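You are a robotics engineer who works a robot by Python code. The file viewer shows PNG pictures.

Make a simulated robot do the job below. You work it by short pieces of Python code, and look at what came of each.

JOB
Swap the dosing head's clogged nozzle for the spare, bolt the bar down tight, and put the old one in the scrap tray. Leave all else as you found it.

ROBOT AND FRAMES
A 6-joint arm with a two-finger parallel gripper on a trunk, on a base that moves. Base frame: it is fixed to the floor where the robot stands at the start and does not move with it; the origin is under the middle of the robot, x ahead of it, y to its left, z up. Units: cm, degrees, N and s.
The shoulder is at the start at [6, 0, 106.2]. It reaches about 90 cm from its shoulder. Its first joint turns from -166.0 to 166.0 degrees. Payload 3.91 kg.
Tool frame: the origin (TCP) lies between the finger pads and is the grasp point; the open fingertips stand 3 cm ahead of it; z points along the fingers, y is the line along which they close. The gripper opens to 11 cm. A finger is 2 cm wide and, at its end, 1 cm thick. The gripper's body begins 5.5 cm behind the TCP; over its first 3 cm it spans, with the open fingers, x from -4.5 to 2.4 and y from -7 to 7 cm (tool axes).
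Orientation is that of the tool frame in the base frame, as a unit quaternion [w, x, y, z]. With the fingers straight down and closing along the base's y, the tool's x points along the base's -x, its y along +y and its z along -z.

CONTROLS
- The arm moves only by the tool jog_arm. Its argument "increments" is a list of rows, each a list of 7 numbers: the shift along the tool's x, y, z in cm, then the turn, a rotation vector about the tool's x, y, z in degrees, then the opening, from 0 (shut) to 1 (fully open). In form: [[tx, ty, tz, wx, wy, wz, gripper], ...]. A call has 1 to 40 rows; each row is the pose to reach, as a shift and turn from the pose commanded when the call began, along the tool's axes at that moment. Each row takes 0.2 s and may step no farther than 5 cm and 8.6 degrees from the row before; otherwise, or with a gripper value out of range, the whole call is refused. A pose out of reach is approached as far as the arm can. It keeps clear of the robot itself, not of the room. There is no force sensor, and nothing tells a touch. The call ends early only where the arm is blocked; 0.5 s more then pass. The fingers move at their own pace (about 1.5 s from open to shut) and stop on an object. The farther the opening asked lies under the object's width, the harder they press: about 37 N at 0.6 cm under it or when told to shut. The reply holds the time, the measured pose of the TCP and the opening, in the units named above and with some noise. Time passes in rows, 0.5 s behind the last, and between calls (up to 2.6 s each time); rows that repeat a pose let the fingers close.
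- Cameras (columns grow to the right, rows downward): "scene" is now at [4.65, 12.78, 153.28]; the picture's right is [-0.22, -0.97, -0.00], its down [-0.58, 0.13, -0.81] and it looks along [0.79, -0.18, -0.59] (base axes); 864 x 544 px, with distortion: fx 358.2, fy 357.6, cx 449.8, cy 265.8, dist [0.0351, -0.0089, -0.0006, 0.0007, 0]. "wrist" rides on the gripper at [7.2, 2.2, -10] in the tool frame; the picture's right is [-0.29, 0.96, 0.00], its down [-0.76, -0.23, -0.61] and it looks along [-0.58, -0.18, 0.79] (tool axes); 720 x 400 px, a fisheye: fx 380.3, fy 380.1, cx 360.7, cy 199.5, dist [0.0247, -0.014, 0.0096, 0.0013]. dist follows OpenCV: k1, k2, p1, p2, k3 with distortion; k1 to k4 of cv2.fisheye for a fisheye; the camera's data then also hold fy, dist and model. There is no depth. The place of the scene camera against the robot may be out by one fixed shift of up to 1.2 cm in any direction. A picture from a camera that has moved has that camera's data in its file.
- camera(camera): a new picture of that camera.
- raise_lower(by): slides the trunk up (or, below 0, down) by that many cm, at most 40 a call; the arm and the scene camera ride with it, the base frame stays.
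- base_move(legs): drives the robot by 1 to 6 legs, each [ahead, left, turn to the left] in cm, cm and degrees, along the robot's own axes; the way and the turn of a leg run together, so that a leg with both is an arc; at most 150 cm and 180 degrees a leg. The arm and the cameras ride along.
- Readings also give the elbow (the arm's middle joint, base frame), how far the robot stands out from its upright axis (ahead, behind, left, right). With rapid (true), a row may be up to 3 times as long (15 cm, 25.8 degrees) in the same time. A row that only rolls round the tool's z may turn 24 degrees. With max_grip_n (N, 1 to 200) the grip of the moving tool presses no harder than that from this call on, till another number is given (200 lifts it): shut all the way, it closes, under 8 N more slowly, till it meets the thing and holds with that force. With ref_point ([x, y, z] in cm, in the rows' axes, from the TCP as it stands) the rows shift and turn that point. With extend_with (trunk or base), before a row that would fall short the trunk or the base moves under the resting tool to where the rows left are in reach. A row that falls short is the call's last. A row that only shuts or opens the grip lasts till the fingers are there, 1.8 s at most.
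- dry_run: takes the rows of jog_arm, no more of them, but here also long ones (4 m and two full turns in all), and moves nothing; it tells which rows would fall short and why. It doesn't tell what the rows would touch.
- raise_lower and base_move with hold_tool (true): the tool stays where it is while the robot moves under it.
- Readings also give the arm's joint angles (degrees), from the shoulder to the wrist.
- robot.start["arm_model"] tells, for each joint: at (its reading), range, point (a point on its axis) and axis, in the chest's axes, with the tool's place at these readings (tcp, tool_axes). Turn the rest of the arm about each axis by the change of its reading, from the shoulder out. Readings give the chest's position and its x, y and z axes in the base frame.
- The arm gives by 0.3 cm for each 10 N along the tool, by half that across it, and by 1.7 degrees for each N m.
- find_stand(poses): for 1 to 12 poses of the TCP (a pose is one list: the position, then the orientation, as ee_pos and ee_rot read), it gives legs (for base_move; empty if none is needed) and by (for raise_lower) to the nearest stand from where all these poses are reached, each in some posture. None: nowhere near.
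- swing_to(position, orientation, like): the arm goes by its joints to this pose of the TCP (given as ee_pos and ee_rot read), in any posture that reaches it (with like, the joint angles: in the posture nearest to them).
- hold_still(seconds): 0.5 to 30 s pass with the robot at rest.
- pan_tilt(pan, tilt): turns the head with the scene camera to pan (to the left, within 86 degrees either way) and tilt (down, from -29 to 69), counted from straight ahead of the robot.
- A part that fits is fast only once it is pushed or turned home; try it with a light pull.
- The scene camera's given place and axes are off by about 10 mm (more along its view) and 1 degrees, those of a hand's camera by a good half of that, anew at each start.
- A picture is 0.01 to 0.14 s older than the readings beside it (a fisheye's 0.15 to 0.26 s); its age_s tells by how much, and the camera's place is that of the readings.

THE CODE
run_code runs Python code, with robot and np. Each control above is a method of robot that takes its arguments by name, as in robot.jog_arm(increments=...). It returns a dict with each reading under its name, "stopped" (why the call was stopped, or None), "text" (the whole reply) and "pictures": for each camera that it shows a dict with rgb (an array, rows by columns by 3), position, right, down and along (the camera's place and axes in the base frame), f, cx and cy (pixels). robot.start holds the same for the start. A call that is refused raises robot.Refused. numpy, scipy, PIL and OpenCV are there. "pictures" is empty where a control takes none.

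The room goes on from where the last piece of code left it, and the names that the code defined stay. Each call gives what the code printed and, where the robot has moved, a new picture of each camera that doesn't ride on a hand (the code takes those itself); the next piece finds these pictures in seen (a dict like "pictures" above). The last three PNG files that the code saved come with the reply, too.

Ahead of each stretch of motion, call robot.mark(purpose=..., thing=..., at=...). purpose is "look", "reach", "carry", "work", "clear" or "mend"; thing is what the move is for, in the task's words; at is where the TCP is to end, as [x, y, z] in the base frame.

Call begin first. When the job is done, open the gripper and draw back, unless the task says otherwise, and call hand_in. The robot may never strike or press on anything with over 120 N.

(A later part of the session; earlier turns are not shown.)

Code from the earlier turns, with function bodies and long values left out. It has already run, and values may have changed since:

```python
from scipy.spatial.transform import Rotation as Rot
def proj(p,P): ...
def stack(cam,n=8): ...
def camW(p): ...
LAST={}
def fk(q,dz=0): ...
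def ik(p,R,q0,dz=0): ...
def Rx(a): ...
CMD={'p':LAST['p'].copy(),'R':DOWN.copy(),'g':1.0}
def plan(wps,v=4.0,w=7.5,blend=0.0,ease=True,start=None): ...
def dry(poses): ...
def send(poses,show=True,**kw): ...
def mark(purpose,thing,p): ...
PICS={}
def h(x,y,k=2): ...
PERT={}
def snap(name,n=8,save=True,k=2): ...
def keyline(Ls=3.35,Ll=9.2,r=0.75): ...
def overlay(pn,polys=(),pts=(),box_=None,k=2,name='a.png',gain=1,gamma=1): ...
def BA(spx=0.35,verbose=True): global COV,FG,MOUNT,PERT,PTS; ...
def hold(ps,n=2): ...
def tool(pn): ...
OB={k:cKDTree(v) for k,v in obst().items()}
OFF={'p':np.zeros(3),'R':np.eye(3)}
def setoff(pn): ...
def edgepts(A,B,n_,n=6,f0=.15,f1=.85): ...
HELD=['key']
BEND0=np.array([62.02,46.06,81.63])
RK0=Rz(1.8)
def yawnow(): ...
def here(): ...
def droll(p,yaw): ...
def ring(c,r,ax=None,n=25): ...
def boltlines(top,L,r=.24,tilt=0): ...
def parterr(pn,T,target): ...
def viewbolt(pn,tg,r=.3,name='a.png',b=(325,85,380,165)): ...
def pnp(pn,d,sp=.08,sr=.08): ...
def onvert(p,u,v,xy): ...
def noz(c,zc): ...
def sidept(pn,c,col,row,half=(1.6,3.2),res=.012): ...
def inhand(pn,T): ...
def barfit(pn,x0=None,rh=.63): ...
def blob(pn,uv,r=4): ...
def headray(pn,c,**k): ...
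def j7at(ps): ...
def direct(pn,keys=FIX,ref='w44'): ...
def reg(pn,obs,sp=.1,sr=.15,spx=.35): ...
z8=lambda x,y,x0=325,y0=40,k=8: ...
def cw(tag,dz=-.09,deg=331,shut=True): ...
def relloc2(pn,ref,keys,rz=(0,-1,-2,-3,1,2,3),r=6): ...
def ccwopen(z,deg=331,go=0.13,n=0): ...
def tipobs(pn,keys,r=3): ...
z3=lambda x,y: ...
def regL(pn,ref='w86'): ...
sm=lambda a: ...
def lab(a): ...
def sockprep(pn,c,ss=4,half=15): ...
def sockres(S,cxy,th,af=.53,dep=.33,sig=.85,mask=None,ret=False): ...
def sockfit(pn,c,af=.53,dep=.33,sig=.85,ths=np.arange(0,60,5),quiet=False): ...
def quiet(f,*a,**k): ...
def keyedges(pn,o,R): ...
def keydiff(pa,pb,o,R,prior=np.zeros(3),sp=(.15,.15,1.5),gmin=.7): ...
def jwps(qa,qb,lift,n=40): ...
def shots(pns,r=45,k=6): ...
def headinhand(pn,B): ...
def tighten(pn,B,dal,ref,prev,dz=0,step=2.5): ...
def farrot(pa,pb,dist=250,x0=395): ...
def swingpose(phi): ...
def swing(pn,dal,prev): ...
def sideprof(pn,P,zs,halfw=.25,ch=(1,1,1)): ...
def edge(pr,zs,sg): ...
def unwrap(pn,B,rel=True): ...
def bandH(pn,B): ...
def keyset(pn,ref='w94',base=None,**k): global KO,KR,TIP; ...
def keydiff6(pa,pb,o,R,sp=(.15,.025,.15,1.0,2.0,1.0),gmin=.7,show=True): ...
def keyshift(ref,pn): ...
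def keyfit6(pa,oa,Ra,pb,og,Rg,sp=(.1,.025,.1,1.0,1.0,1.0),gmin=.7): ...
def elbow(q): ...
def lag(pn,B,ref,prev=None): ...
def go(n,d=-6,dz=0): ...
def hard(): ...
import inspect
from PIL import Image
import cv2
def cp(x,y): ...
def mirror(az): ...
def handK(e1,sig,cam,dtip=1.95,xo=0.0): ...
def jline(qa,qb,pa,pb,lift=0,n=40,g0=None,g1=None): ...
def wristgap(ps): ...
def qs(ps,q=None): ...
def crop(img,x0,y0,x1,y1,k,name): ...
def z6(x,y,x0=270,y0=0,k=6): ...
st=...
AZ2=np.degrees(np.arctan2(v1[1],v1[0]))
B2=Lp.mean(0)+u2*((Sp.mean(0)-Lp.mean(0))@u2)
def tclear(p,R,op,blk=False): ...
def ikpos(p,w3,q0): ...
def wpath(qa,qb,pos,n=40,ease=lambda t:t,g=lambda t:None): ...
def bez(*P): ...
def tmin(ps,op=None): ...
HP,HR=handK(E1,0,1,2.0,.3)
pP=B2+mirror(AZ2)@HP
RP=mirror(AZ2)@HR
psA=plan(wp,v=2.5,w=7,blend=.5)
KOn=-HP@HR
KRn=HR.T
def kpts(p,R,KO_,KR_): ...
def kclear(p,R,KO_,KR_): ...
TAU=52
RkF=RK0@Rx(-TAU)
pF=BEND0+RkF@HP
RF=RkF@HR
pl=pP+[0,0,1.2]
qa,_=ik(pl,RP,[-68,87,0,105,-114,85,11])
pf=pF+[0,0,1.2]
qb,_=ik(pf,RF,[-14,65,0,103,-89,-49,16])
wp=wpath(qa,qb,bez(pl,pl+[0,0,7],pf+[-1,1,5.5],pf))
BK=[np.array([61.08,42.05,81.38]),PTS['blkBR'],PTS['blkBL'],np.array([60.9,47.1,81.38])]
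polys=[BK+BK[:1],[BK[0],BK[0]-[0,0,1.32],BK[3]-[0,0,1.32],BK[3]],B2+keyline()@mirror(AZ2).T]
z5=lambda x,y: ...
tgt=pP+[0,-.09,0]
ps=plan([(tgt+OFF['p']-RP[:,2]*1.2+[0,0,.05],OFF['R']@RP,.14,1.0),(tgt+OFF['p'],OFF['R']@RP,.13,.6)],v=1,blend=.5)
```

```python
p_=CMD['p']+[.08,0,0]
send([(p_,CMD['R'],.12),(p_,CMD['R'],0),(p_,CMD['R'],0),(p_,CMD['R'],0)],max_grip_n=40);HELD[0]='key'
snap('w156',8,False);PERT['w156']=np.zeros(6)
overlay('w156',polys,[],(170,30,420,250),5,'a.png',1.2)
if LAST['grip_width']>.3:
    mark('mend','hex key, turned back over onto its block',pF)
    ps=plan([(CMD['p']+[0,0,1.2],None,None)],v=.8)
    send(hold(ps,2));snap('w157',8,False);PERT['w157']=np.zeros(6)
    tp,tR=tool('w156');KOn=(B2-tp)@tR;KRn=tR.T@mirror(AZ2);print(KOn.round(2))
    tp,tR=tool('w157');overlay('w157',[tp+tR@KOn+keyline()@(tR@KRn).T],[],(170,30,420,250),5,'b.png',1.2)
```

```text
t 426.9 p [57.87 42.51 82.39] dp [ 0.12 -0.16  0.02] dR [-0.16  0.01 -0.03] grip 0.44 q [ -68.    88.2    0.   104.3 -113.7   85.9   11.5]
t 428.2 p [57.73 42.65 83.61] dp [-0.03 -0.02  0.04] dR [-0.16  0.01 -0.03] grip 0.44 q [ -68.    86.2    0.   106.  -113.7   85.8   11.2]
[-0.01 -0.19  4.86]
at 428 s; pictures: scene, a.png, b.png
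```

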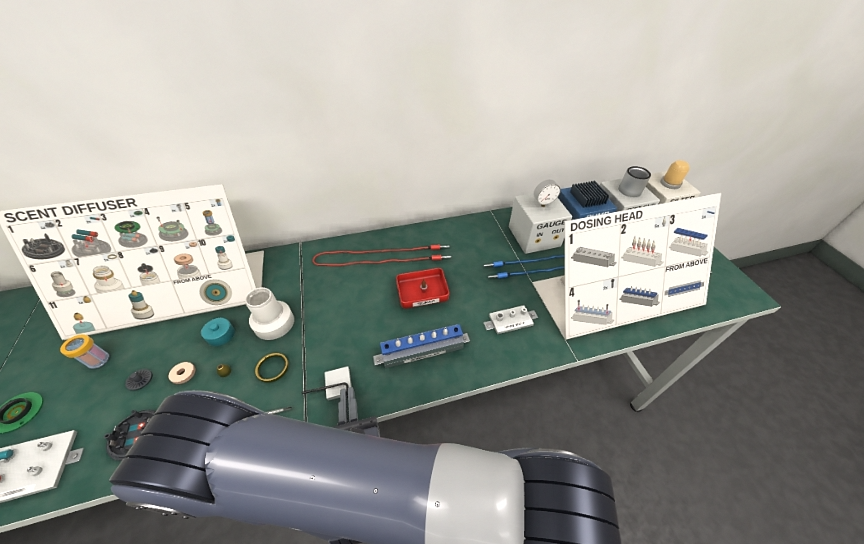

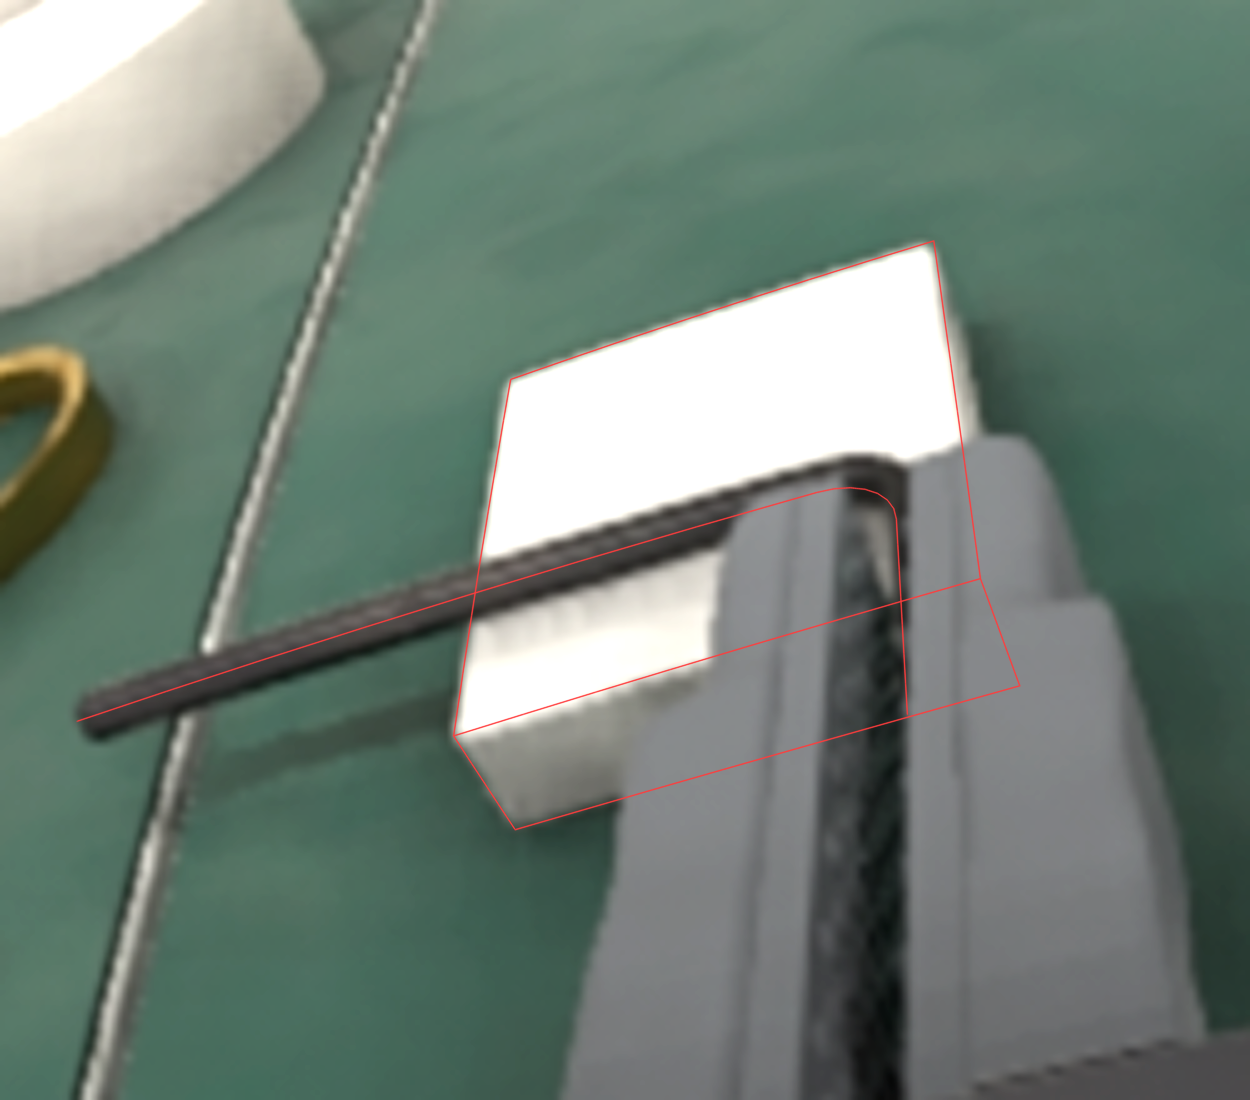

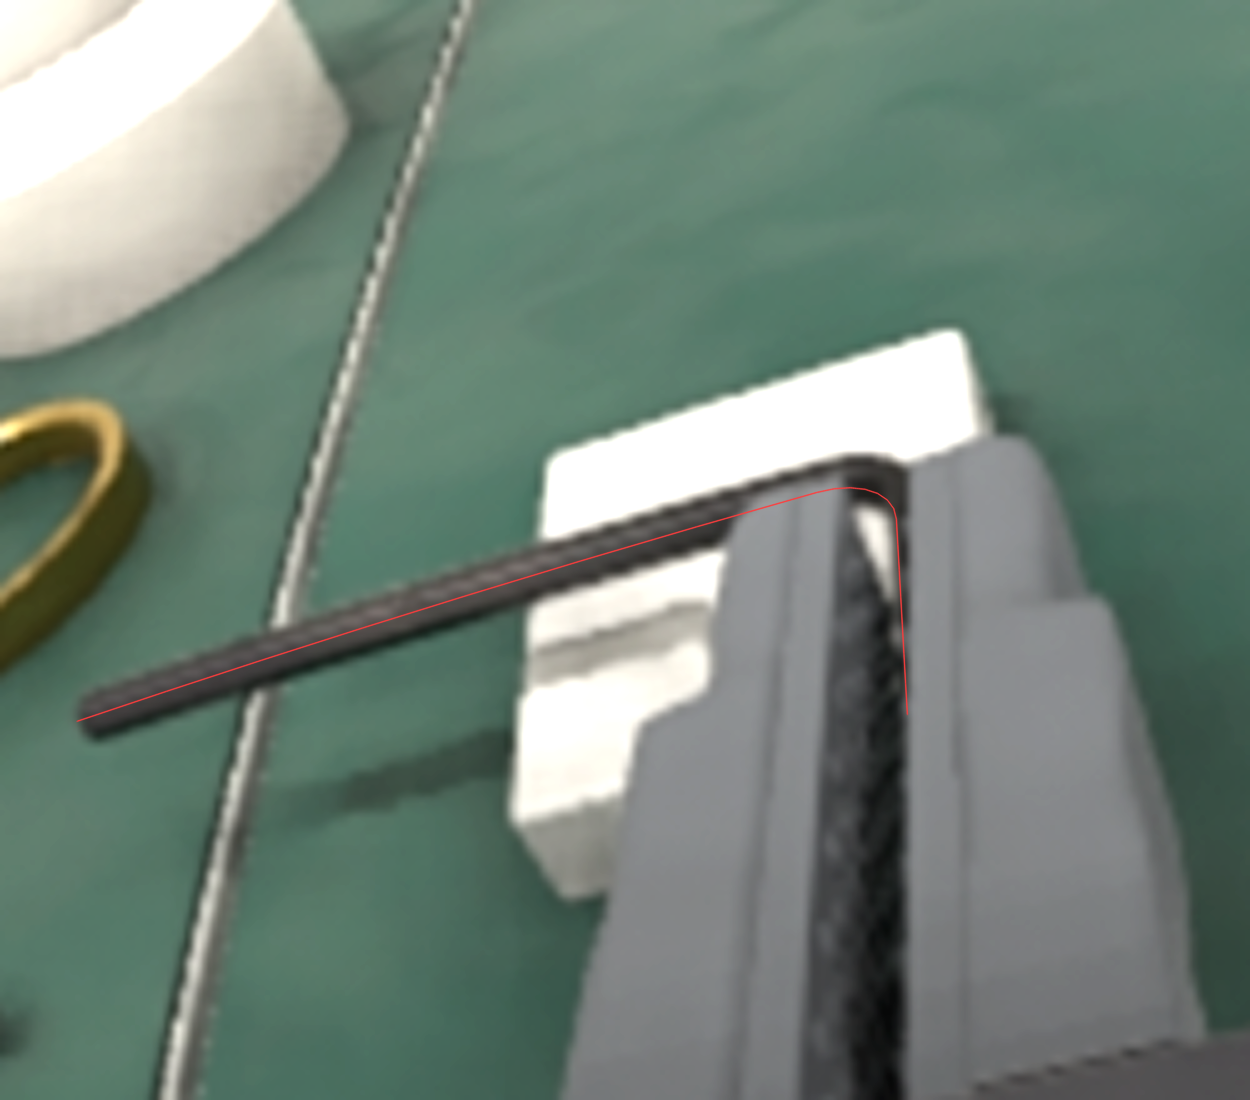

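```python
KOn=np.array([.03,-.12,4.9]);KRn=HR.T
BF=np.array([62.05,46.28,81.64]);RF=RkF@KRn.T;pF=BF-RF@KOn
OFF['p']=np.array([0,.05,-.04]);OFF['R']=Rot.from_rotvec(np.radians([.15,-.1,.1])).as_matrix()
pl=CMD['p'].copy();qa,_=ik(pl,CMD['R'],LAST['q']);pf=pF+[0,0,1.0]+OFF['p'];qb,_=ik(pf,OFF['R']@RF,[-14,65,0,103,-89,-49,16]);print(qa.round(),qb.round(),pF.round(2))
wp=wpath(qa,qb,bez(pl,pl+[0,0,5.5],pf+[-1,.5,4.5],pf));wp[-1]=(pf,OFF['R']@RF,None)
psB=plan(wp,v=2.5,w=6,blend=.3);print(len(psB),tmin(psB),min(kclear(p,R,KOn,KRn)[1] for p,R,g in psB))
Q=qs(psB);print(Q.round());print(dry(psB))
```

```text
[ -68.   86.    0.  106. -113.   86.   11.] [-15.  62.   0. 104. -90. -46.  19.] [62.04 42.71 85.  ]
27 {'fing': ('blk', 0.97), 'body': ('table', 3.02), 'back': ('noz', 3.59), 'cam': ('base', 3.4)} 1.2
[[ -68.   86.    0.  106. -114.   86.   11.]
 [ -68.   85.    0.  106. -113.   84.   11.]
 [ -68.   82.    0.  108. -112.   80.   12.]
 [ -68.   78.    0.  109. -111.   74.   12.]
 [ -67.   74.    0.  111. -110.   69.   12.]
 [ -65.   70.    0.  112. -109.   63.   13.]
 [ -64.   67.    0.  113. -109.   58.   13.]
 [ -62.   64.    0.  113. -108.   53.   13.]
 [ -61.   61.    0.  114. -107.   48.   14.]
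 [ -58.   58.    0.  114. -106.   43.   14.]
 [ -56.   55.    0.  114. -105.   38.   14.]
 [ -54.   53.    0.  114. -104.   32.   14.]
 [ -51.   52.    0.  114. -103.   27.   15.]
 [ -49.   50.    0.  114. -102.   22.   15.]
 [ -46.   49.    0.  113. -101.   17.   15.]
 [ -43.   48.    0.  113. -100.   12.   16.]
 [ -41.   48.    0.  112.  -99.    6.   16.]
 [ -38.   48.    0.  112.  -99.    1.   17.]
 [ -35.   48.    0.  111.  -97.   -4.   16.]
 [ -32.   49.    0.  111.  -96.  -10.   17.]
 [ -29.   50.    0.  110.  -95.  -15.   17.]
 [ -27.   51.    0.  109.  -94.  -20.   17.]
 [ -24.   53.    0.  108.  -94.  -25.   18.]
 [ -22.   55.    0.  107.  -93.  -30.   18.]
 [ -19.   57.    0.  106.  -92.  -36.   18.]
 [ -17.   60.    0.  105.  -91.  -41.   19.]
 [ -16.   62.    0.  104.  -90.  -44.   19.]
 [ -15.   62.    0.  104.  -90.  -46.   19.]]
every row is in reach
at 428 s; pictures: scene
```

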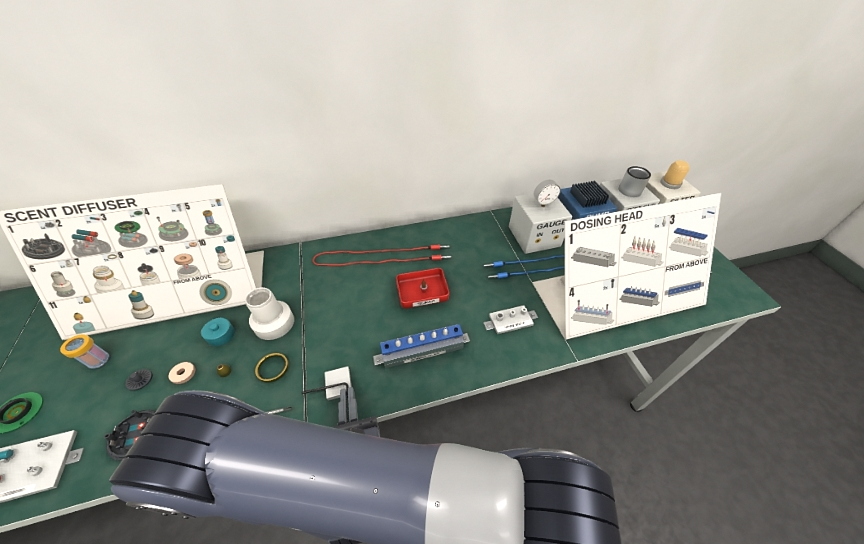

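```python
r=send(hold(psB,2));snap('w158',8);PERT['w158']=np.zeros(6)
tp,tR=tool('w158');polys=[BK+BK[:1],[BK[0],BK[0]-[0,0,1.32],BK[1]-[0,0,1.32],BK[1]]]
overlay('w158',polys+[tp+tR@KOn+keyline()@(tR@KRn).T],[],(170,30,420,250),5,'b.png',1.2)
```

```text
t 434.4 p [61.9  42.51 86.06] dp [-0.14 -0.25  0.1 ] dR [-0.16  0.09  0.2 ] grip 0.44 q [-15.4  62.    0.  103.7 -90.5 -45.4  19.6]
at 434 s; pictures: scene, w158.png, b.png
```

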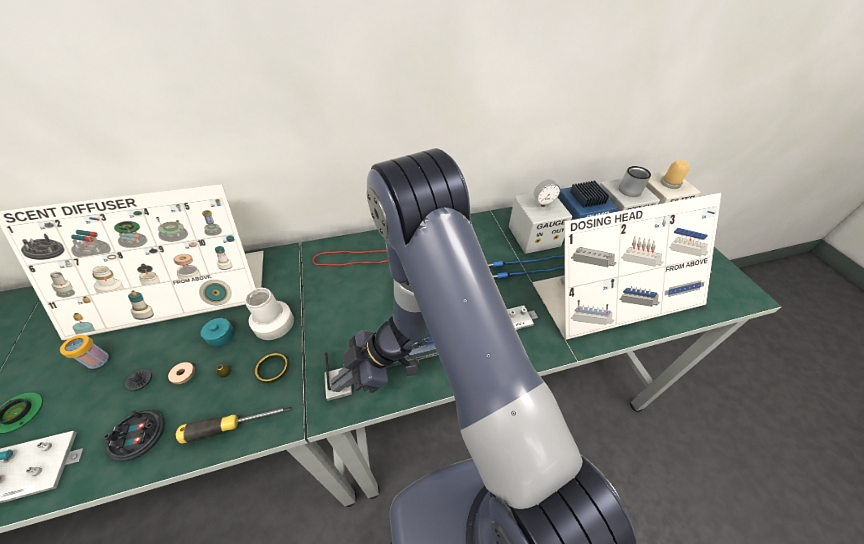

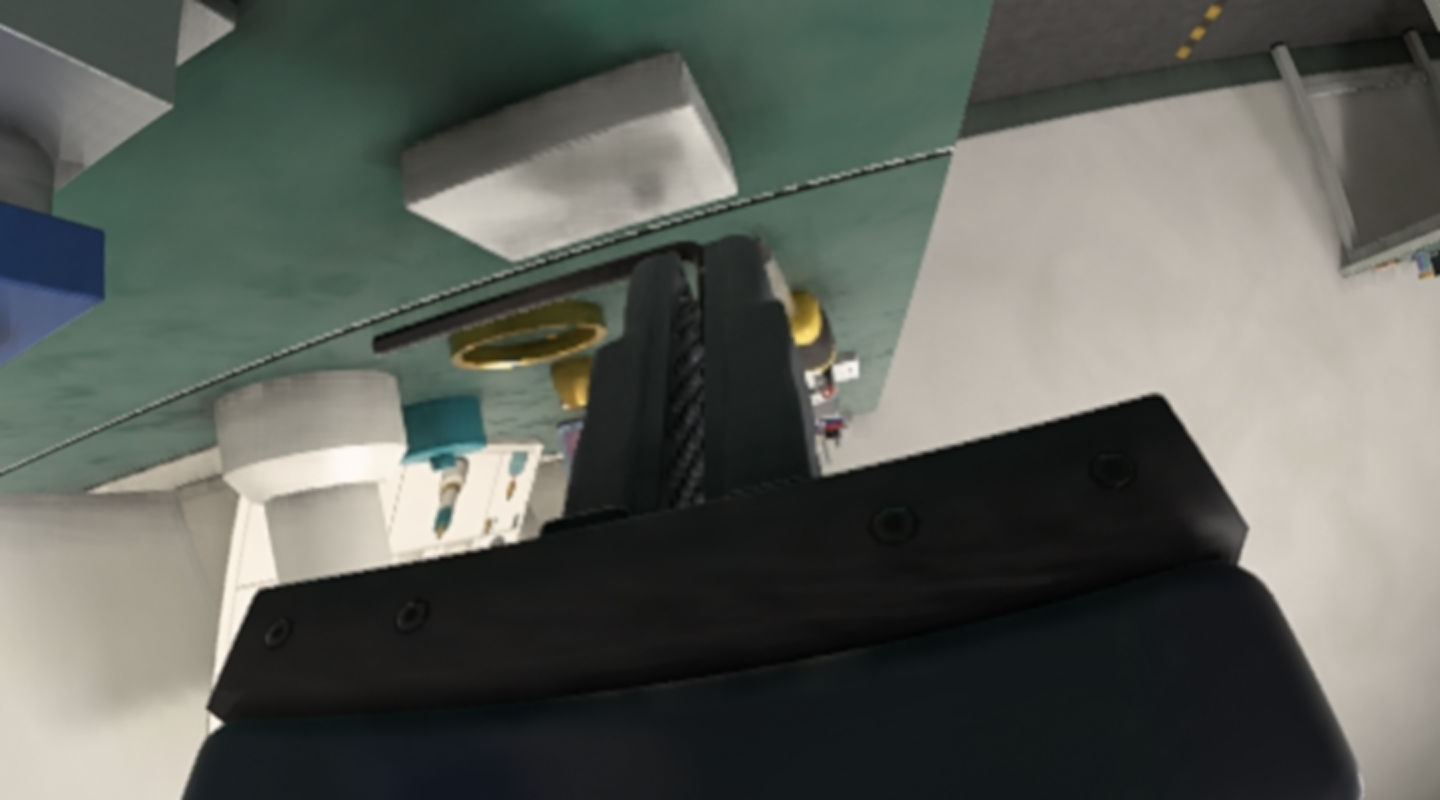

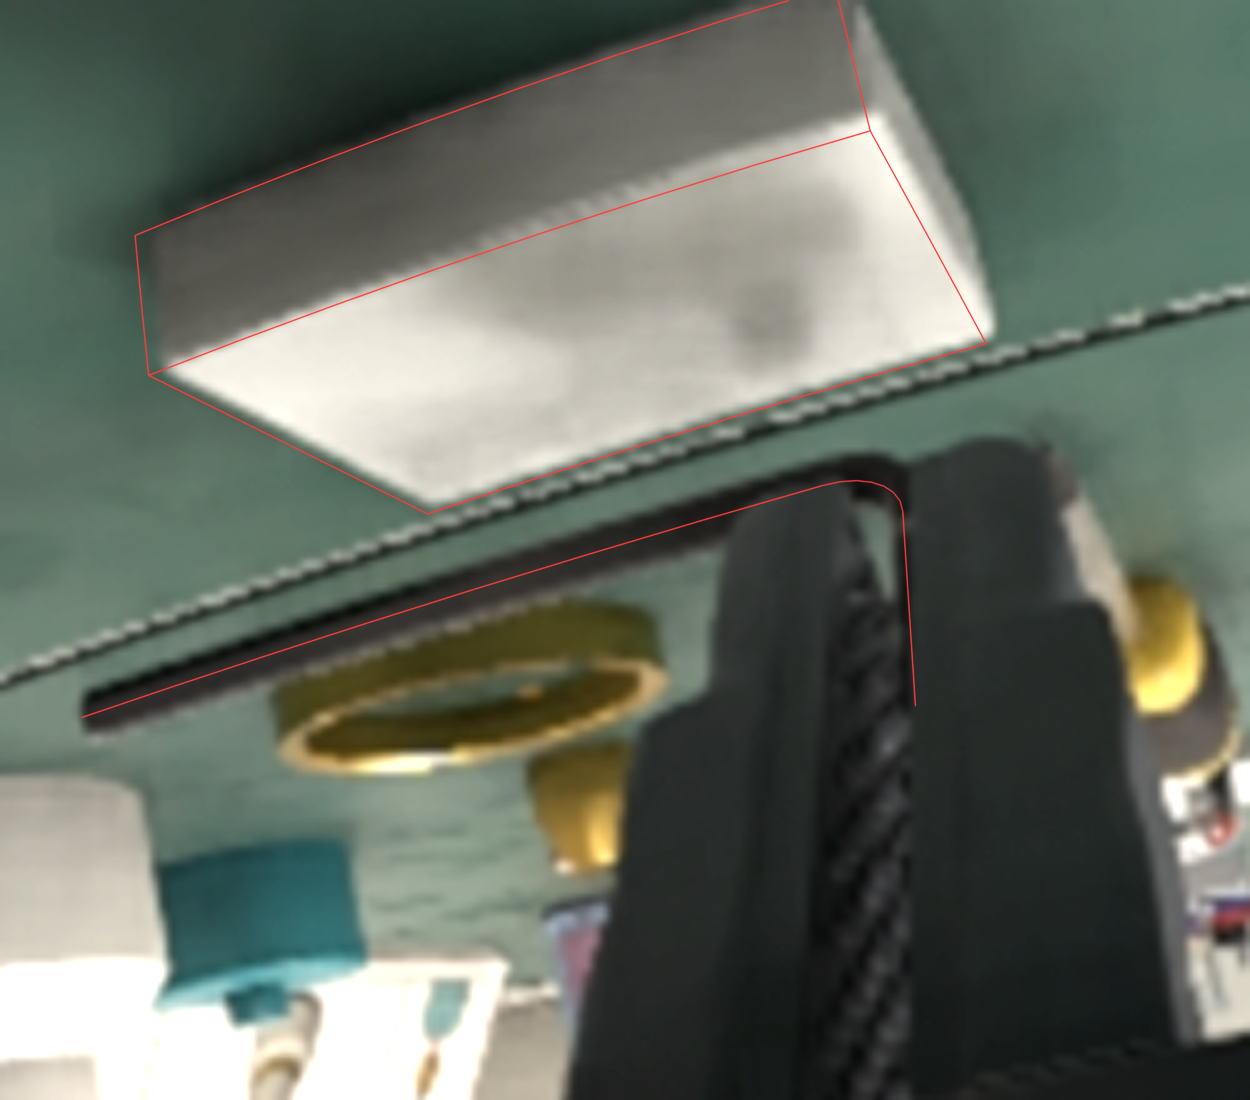

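```python
z5=lambda x,y:z6(x,y,170,30,5)
reg('w158',[('blkBR',z5(163,367)),('blkBL',z5(434,504)),(BK[3],z5(997,332)),(BK[0],z5(880,112)),('baseFL',h(173,105))])
setoff('w158');tp,tR=tool('w158');print('bend',(tp+tR@KOn).round(2),'end',(tp+tR@(KOn+KRn@[9.2,0,0])).round(2))
ps=plan([(pF+OFF['p']+[0,0,.25],OFF['R']@RF,None,.6),(pF+OFF['p'],OFF['R']@RF,None,.2)],v=.6,blend=.4)
print(len(ps),tmin(ps))
send(hold(ps,2));snap('w159',8,False);PERT['w159']=np.zeros(6);tp,tR=tool('w159')
overlay('w159',polys+[tp+tR@KOn+keyline()@(tR@KRn).T],[],(170,30,420,250),5,'b.png',1.2)
```

```text
w158 pert [ 0.119  0.149  0.002  0.246  0.031 -0.432] res [[-2.3, -0.1], [0.1, 0.1], [0.1, -0.1], [-0.1, 0.9], [0.1, -0.1]] tcp [62.019 42.661 86.062]
off [ 0.02  0.1  -0.1 ] [-0.09 -0.12  0.23]
bend [62.03 46.24 82.71] end [71.23 46.51 82.71]
5 {'fing': ('blk', 0.74), 'body': ('bar', 3.42), 'back': ('bar', 2.71), 'cam': ('base', 3.07)}
t 435.9 p [62.01 42.67 84.98] dp [-0.05 -0.15  0.07] dR [0.26 0.15 0.13] grip 0.44 q [-15.3  63.9   0.  102.8 -89.6 -45.6  18.1]
at 436 s; pictures: scene, b.png
```

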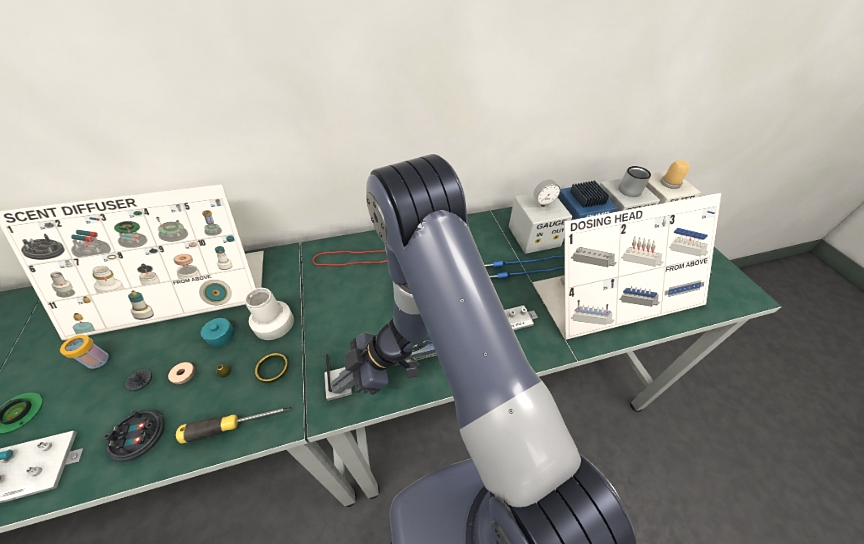

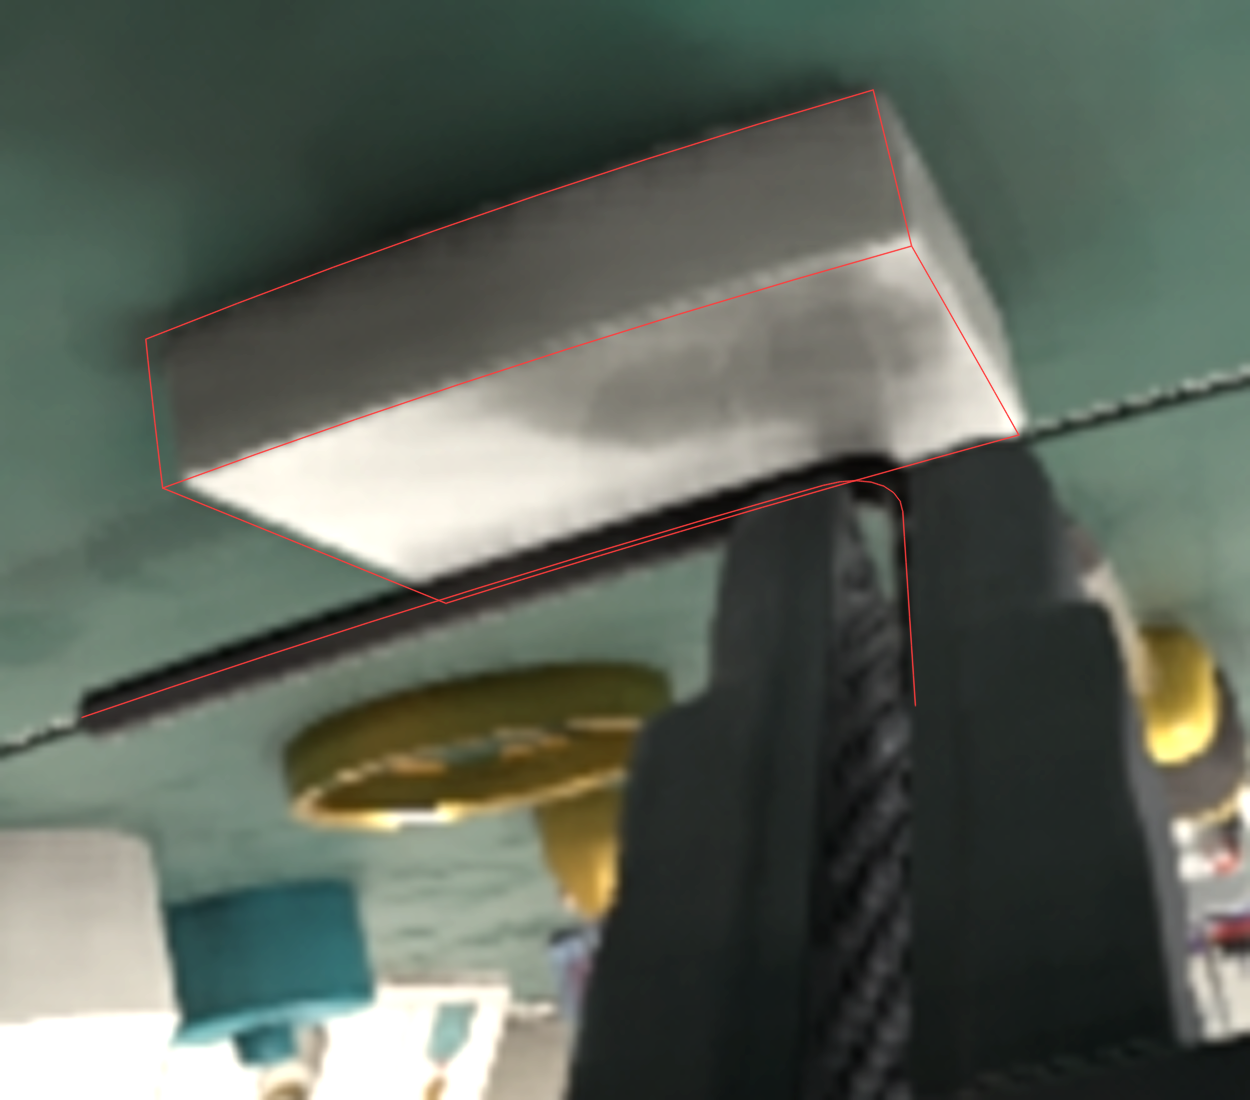

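```python
p_=CMD['p']+[0,-.1,-.06]
mark('clear','hex key',p_+[0,-1.5,2])
send([(p_,CMD['R'],0),(p_,CMD['R'],0),(p_,CMD['R'],.17),(p_,CMD['R'],.17),(p_,CMD['R'],.17)]);HELD[0]=None
snap('w160',8);PERT['w160']=np.zeros(6)
overlay('w160',polys+[BEND0+keyline()@RK0.T],[],(170,30,420,250),5,'b.png',1.2)
```

```text
t 437.2 p [61.95 42.57 84.95] dp [-0.11 -0.15  0.1 ] dR [ 0.06  0.05 -0.07] grip 1.84 q [-15.4  64.    0.  102.7 -89.7 -45.4  18.3]
at 437 s; pictures: scene, w160.png, b.png
```

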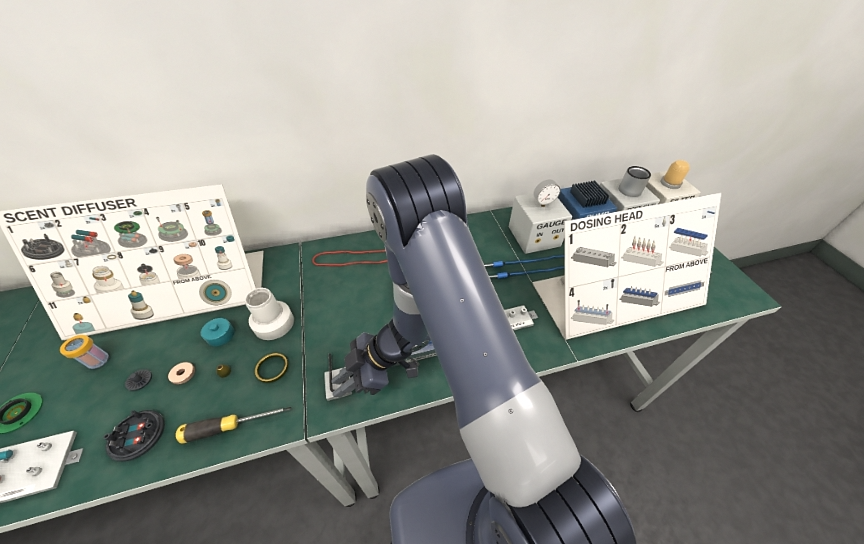

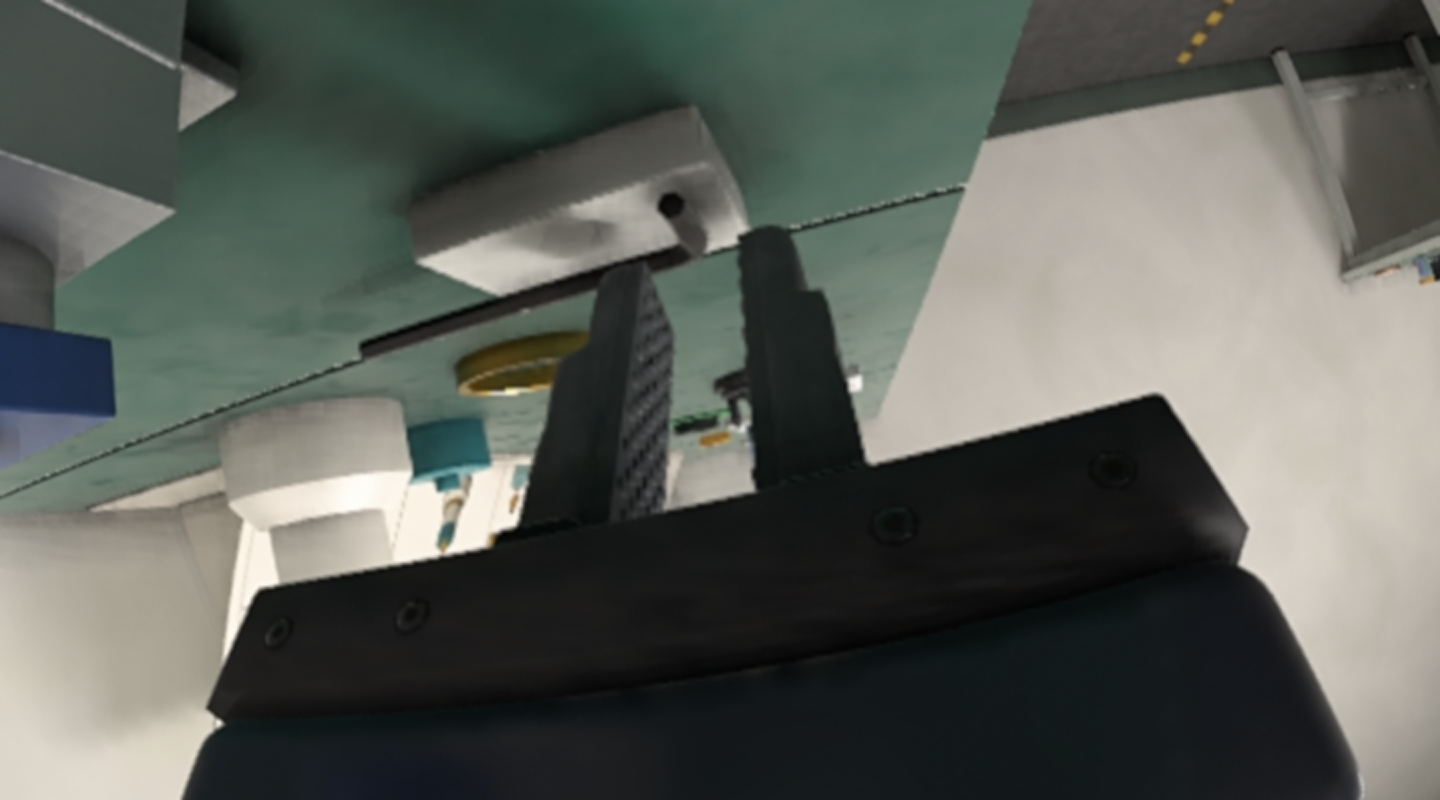

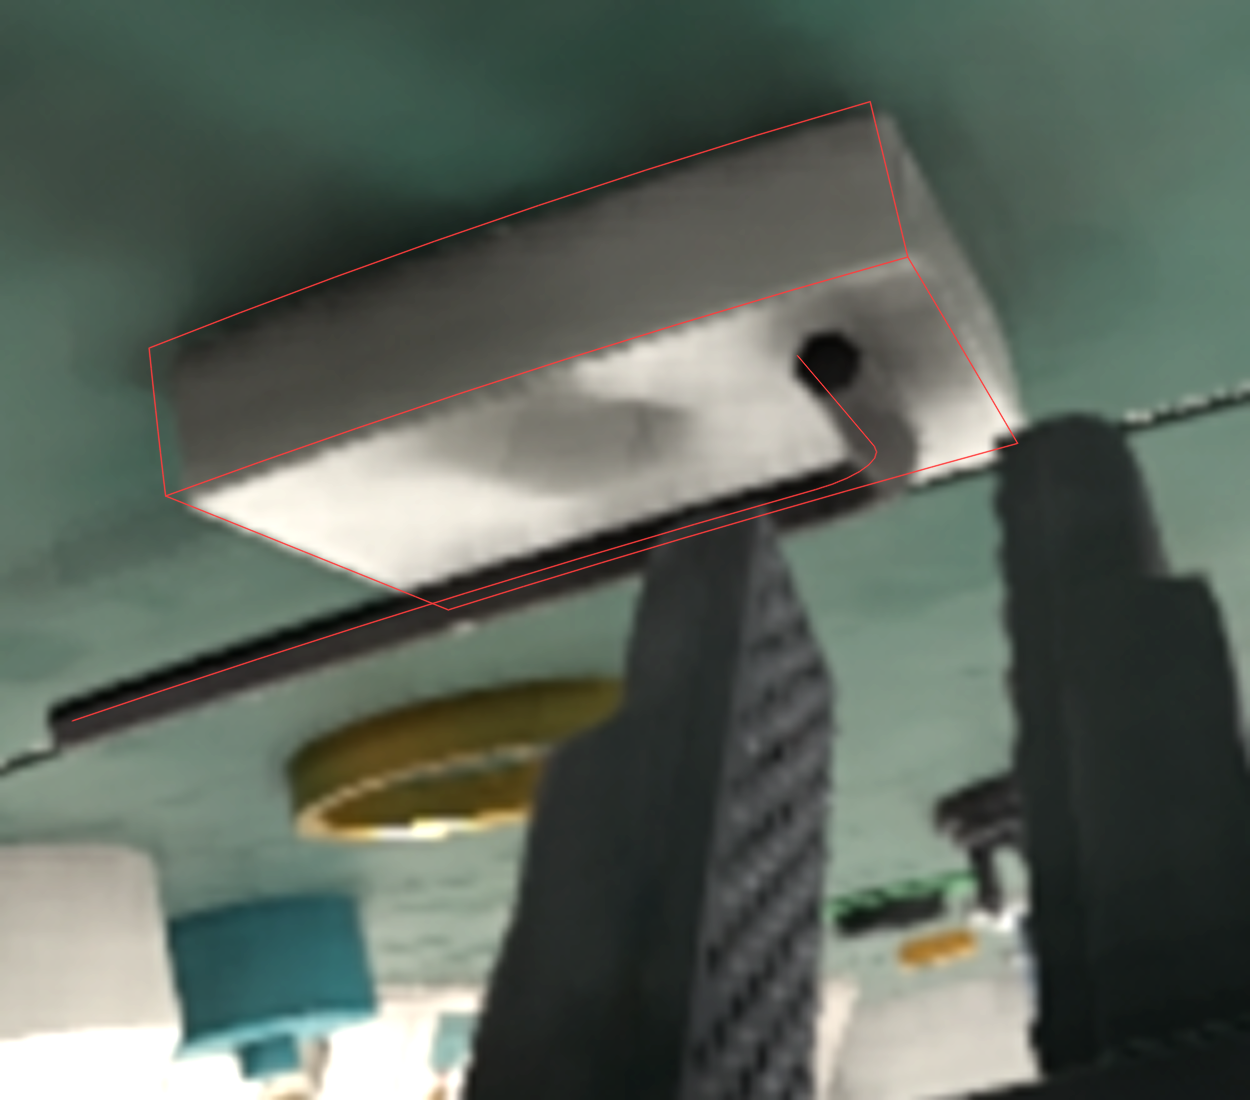

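```python
qa,_=ik(CMD['p'],CMD['R'],LAST['q'])
p1=CMD['p']+[0,-.8,2.5];qa1,_=ik(p1,CMD['R'],qa)
qb=np.array([-64,52,0,112,-90,-28,18.]);pb,Rb=fk(qb);print(pb.round(1),Rb[:,2].round(2))
wp=[(p1,CMD['R'],.2,1.5)]+wpath(qa1,qb,bez(p1,p1+[-1,0,9],pb+[10,-3,0],pb),g=lambda t:min(1,.2+1.3*t))
psC=plan(wp,v=3,w=6,blend=.6);print(len(psC),tmin(psC))
print([p.round().tolist() for p,R,g in psC]);print(qs(psC)[::3].round());print(dry(psC))
```

```text
[36.  56.8 87.9] [-0.31  0.43 -0.85]
15 {'fing': ('blk', 1.03), 'body': ('bar', 3.49), 'back': ('noz', 2.97), 'cam': ('base', 3.11)}
[[62.0, 43.0, 85.0], [62.0, 42.0, 86.0], [62.0, 42.0, 88.0], [61.0, 43.0, 90.0], [58.0, 44.0, 91.0], [56.0, 46.0, 91.0], [54.0, 47.0, 91.0], [51.0, 49.0, 91.0], [49.0, 51.0, 90.0], [46.0, 52.0, 90.0], [44.0, 53.0, 89.0], [41.0, 55.0, 88.0], [39.0, 56.0, 88.0], [37.0, 57.0, 88.0], [36.0, 57.0, 88.0]]
[[-15.  64.   0. 103. -90. -45.  18.]
 [-15.  59.   0. 106. -92. -45.  21.]
 [-25.  49.   0. 113. -92. -39.  20.]
 [-39.  50.   0. 114. -91. -35.  19.]
 [-54.  52.   0. 113. -90. -31.  18.]
 [-64.  52.   0. 112. -90. -28.  18.]]
every row is in reach
at 437 s; pictures: scene
```

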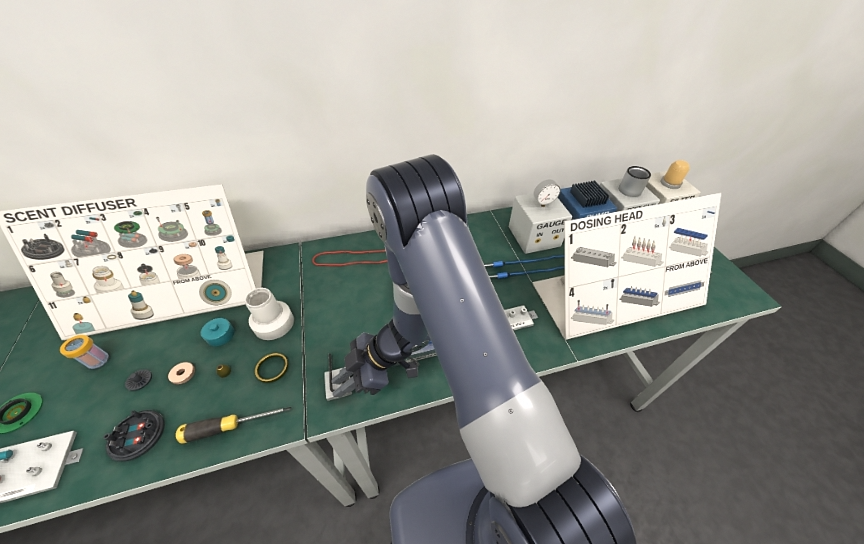

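```python
qb=np.array([-62,45,0,111,-90,-36,18.]);pb,Rb=fk(qb);print(pb.round(1))
wp=[(p1,CMD['R'],.2,1.5)]+wpath(qa1,qb,bez(p1,p1+[-1,0,8],pb+[10,-3,0],pb),g=lambda t:min(1,.2+1.3*t))
psC=plan(wp,v=3,w=6,blend=.6);print(len(psC),tmin(psC))
mark('clear','hex key',pb)
r=send(hold(psC,1))
S2=stack('scene',12);im=np.clip(S2['rgb'],0,255).astype(np.uint8)
crop(im,300,250,560,420,5,'final.png')
print([k for k in PICS if k.startswith('s')])
```

```text
[36.6 60.4 94.4]
16 {'fing': ('blk', 1.01), 'body': ('bar', 3.48), 'back': ('noz', 2.96), 'cam': ('base', 3.11)}
t 441.2 p [36.63 60.29 94.55] dp [ 0.   -0.07  0.13] dR [ 0.16 -0.08  0.01] grip 10.95 q [-61.7  44.8   0.  111.1 -90.4 -36.3  18.1]
['sL2', 's146']
at 441 s; pictures: scene, final.png
```

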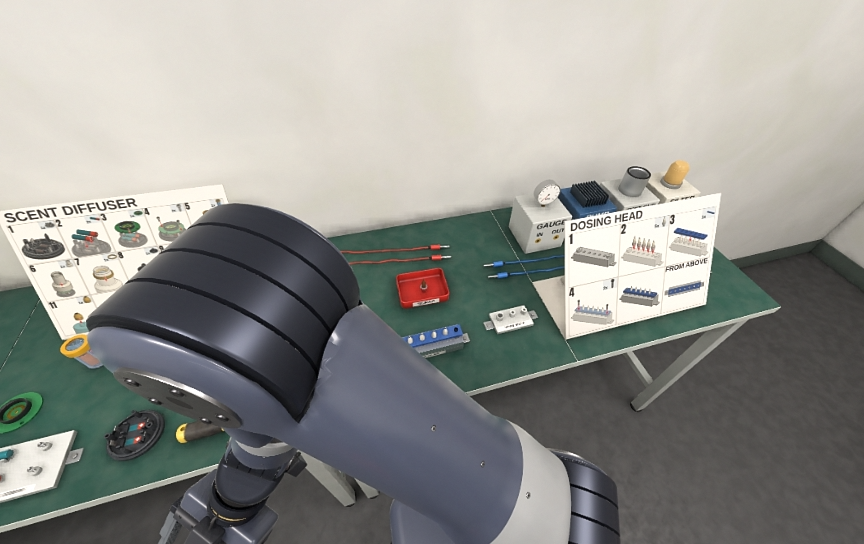

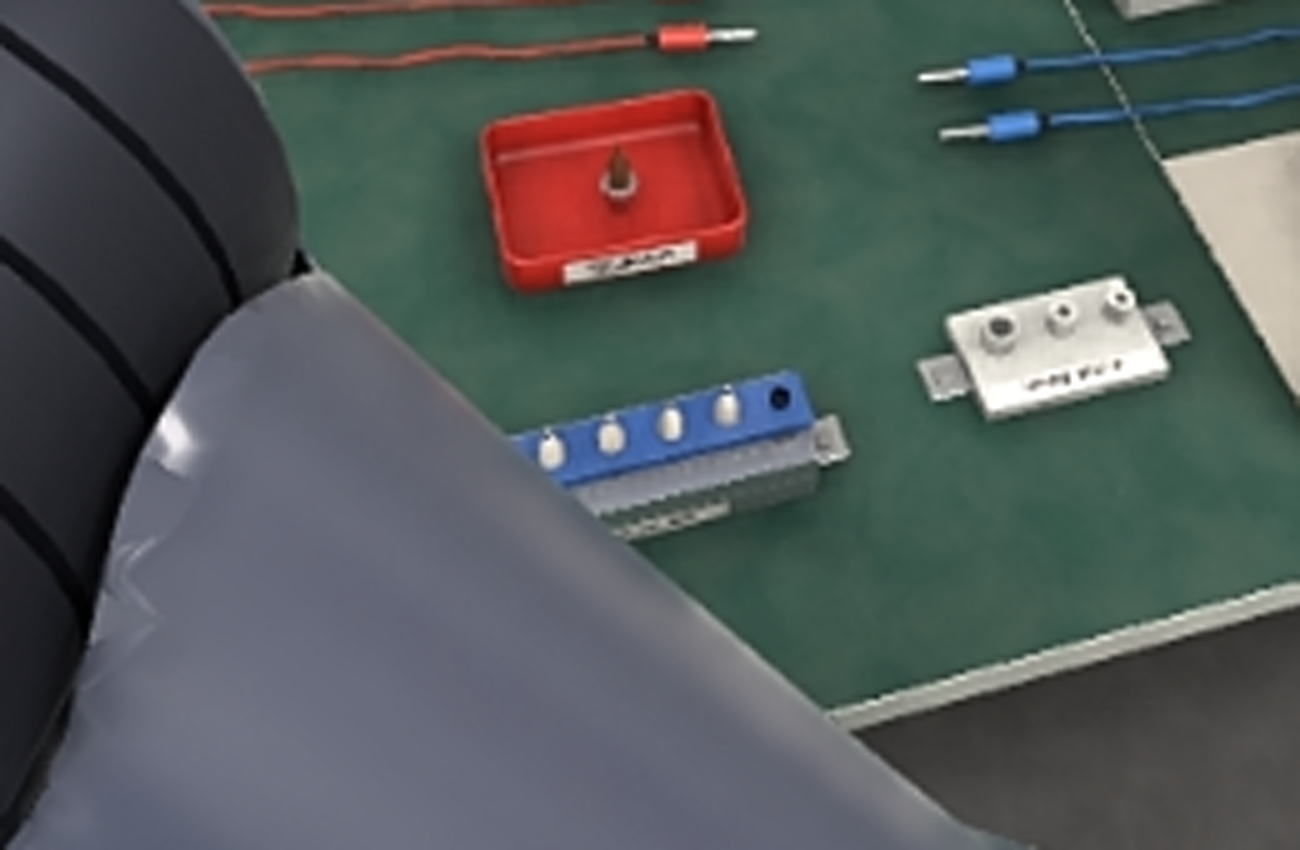

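```python
a=PICS['sL2']['rgb'].astype(float);b=S2['rgb'].astype(float)
print(PICS['sL2']['position'],S2['position'])
crop(np.vstack([a[130:500],b[130:500]]),0,0,864,740,1.5,'cmp.png')
st=robot.start['pictures']['scene']['rgb'];crop(st,0,0,864,544,1.5,'start.png')
```

```text
[75.35129859 31.43894563 98.20069935] [ 39.93   2.08 158.56]
Traceback (most recent call last):
  File "code248", line 3, in <module>
    crop(np.vstack([a[130:500],b[130:500]]),0,0,864,740,1.5,'cmp.png')
         ~~~~~~~~~^^^^^^^^^^^^^^^^^^^^^^^^^
ValueError: all the input array dimensions except for the concatenation axis must match exactly, but along dimension 1, the array at index 0 has size 720 and the array at index 1 has size 864
at 441 s; pictures: none, as the robot has not moved
```

```python
import glob,os
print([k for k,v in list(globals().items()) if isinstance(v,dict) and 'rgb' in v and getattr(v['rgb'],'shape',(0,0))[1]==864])
st=robot.start['pictures']['scene'];crop(st['rgb'],0,0,864,544,1.5,'start.png')
# bench-plane views of start and now
def bench(p):
    X,Y=np.meshgrid(np.arange(110,50,-.1),np.arange(100,-30,-.1),indexing='ij');P=np.stack([X,Y,X*0+80.5],-1).reshape(-1,3)
    uv=proj(camW(dict(p)),P).reshape(*X.shape,2).astype(np.float32)
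    return cv2.remap(np.clip(p['rgb'],0,255).astype(np.uint8),uv[...,0],uv[...,1],cv2.INTER_CUBIC)
try:
    Image.fromarray(np.vstack([bench(st),bench(S2)])).save('cmp.png')
except Exception as e: print(e)
```

```text
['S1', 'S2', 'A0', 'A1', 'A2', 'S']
at 441 s; pictures: start.png, cmp.png
```

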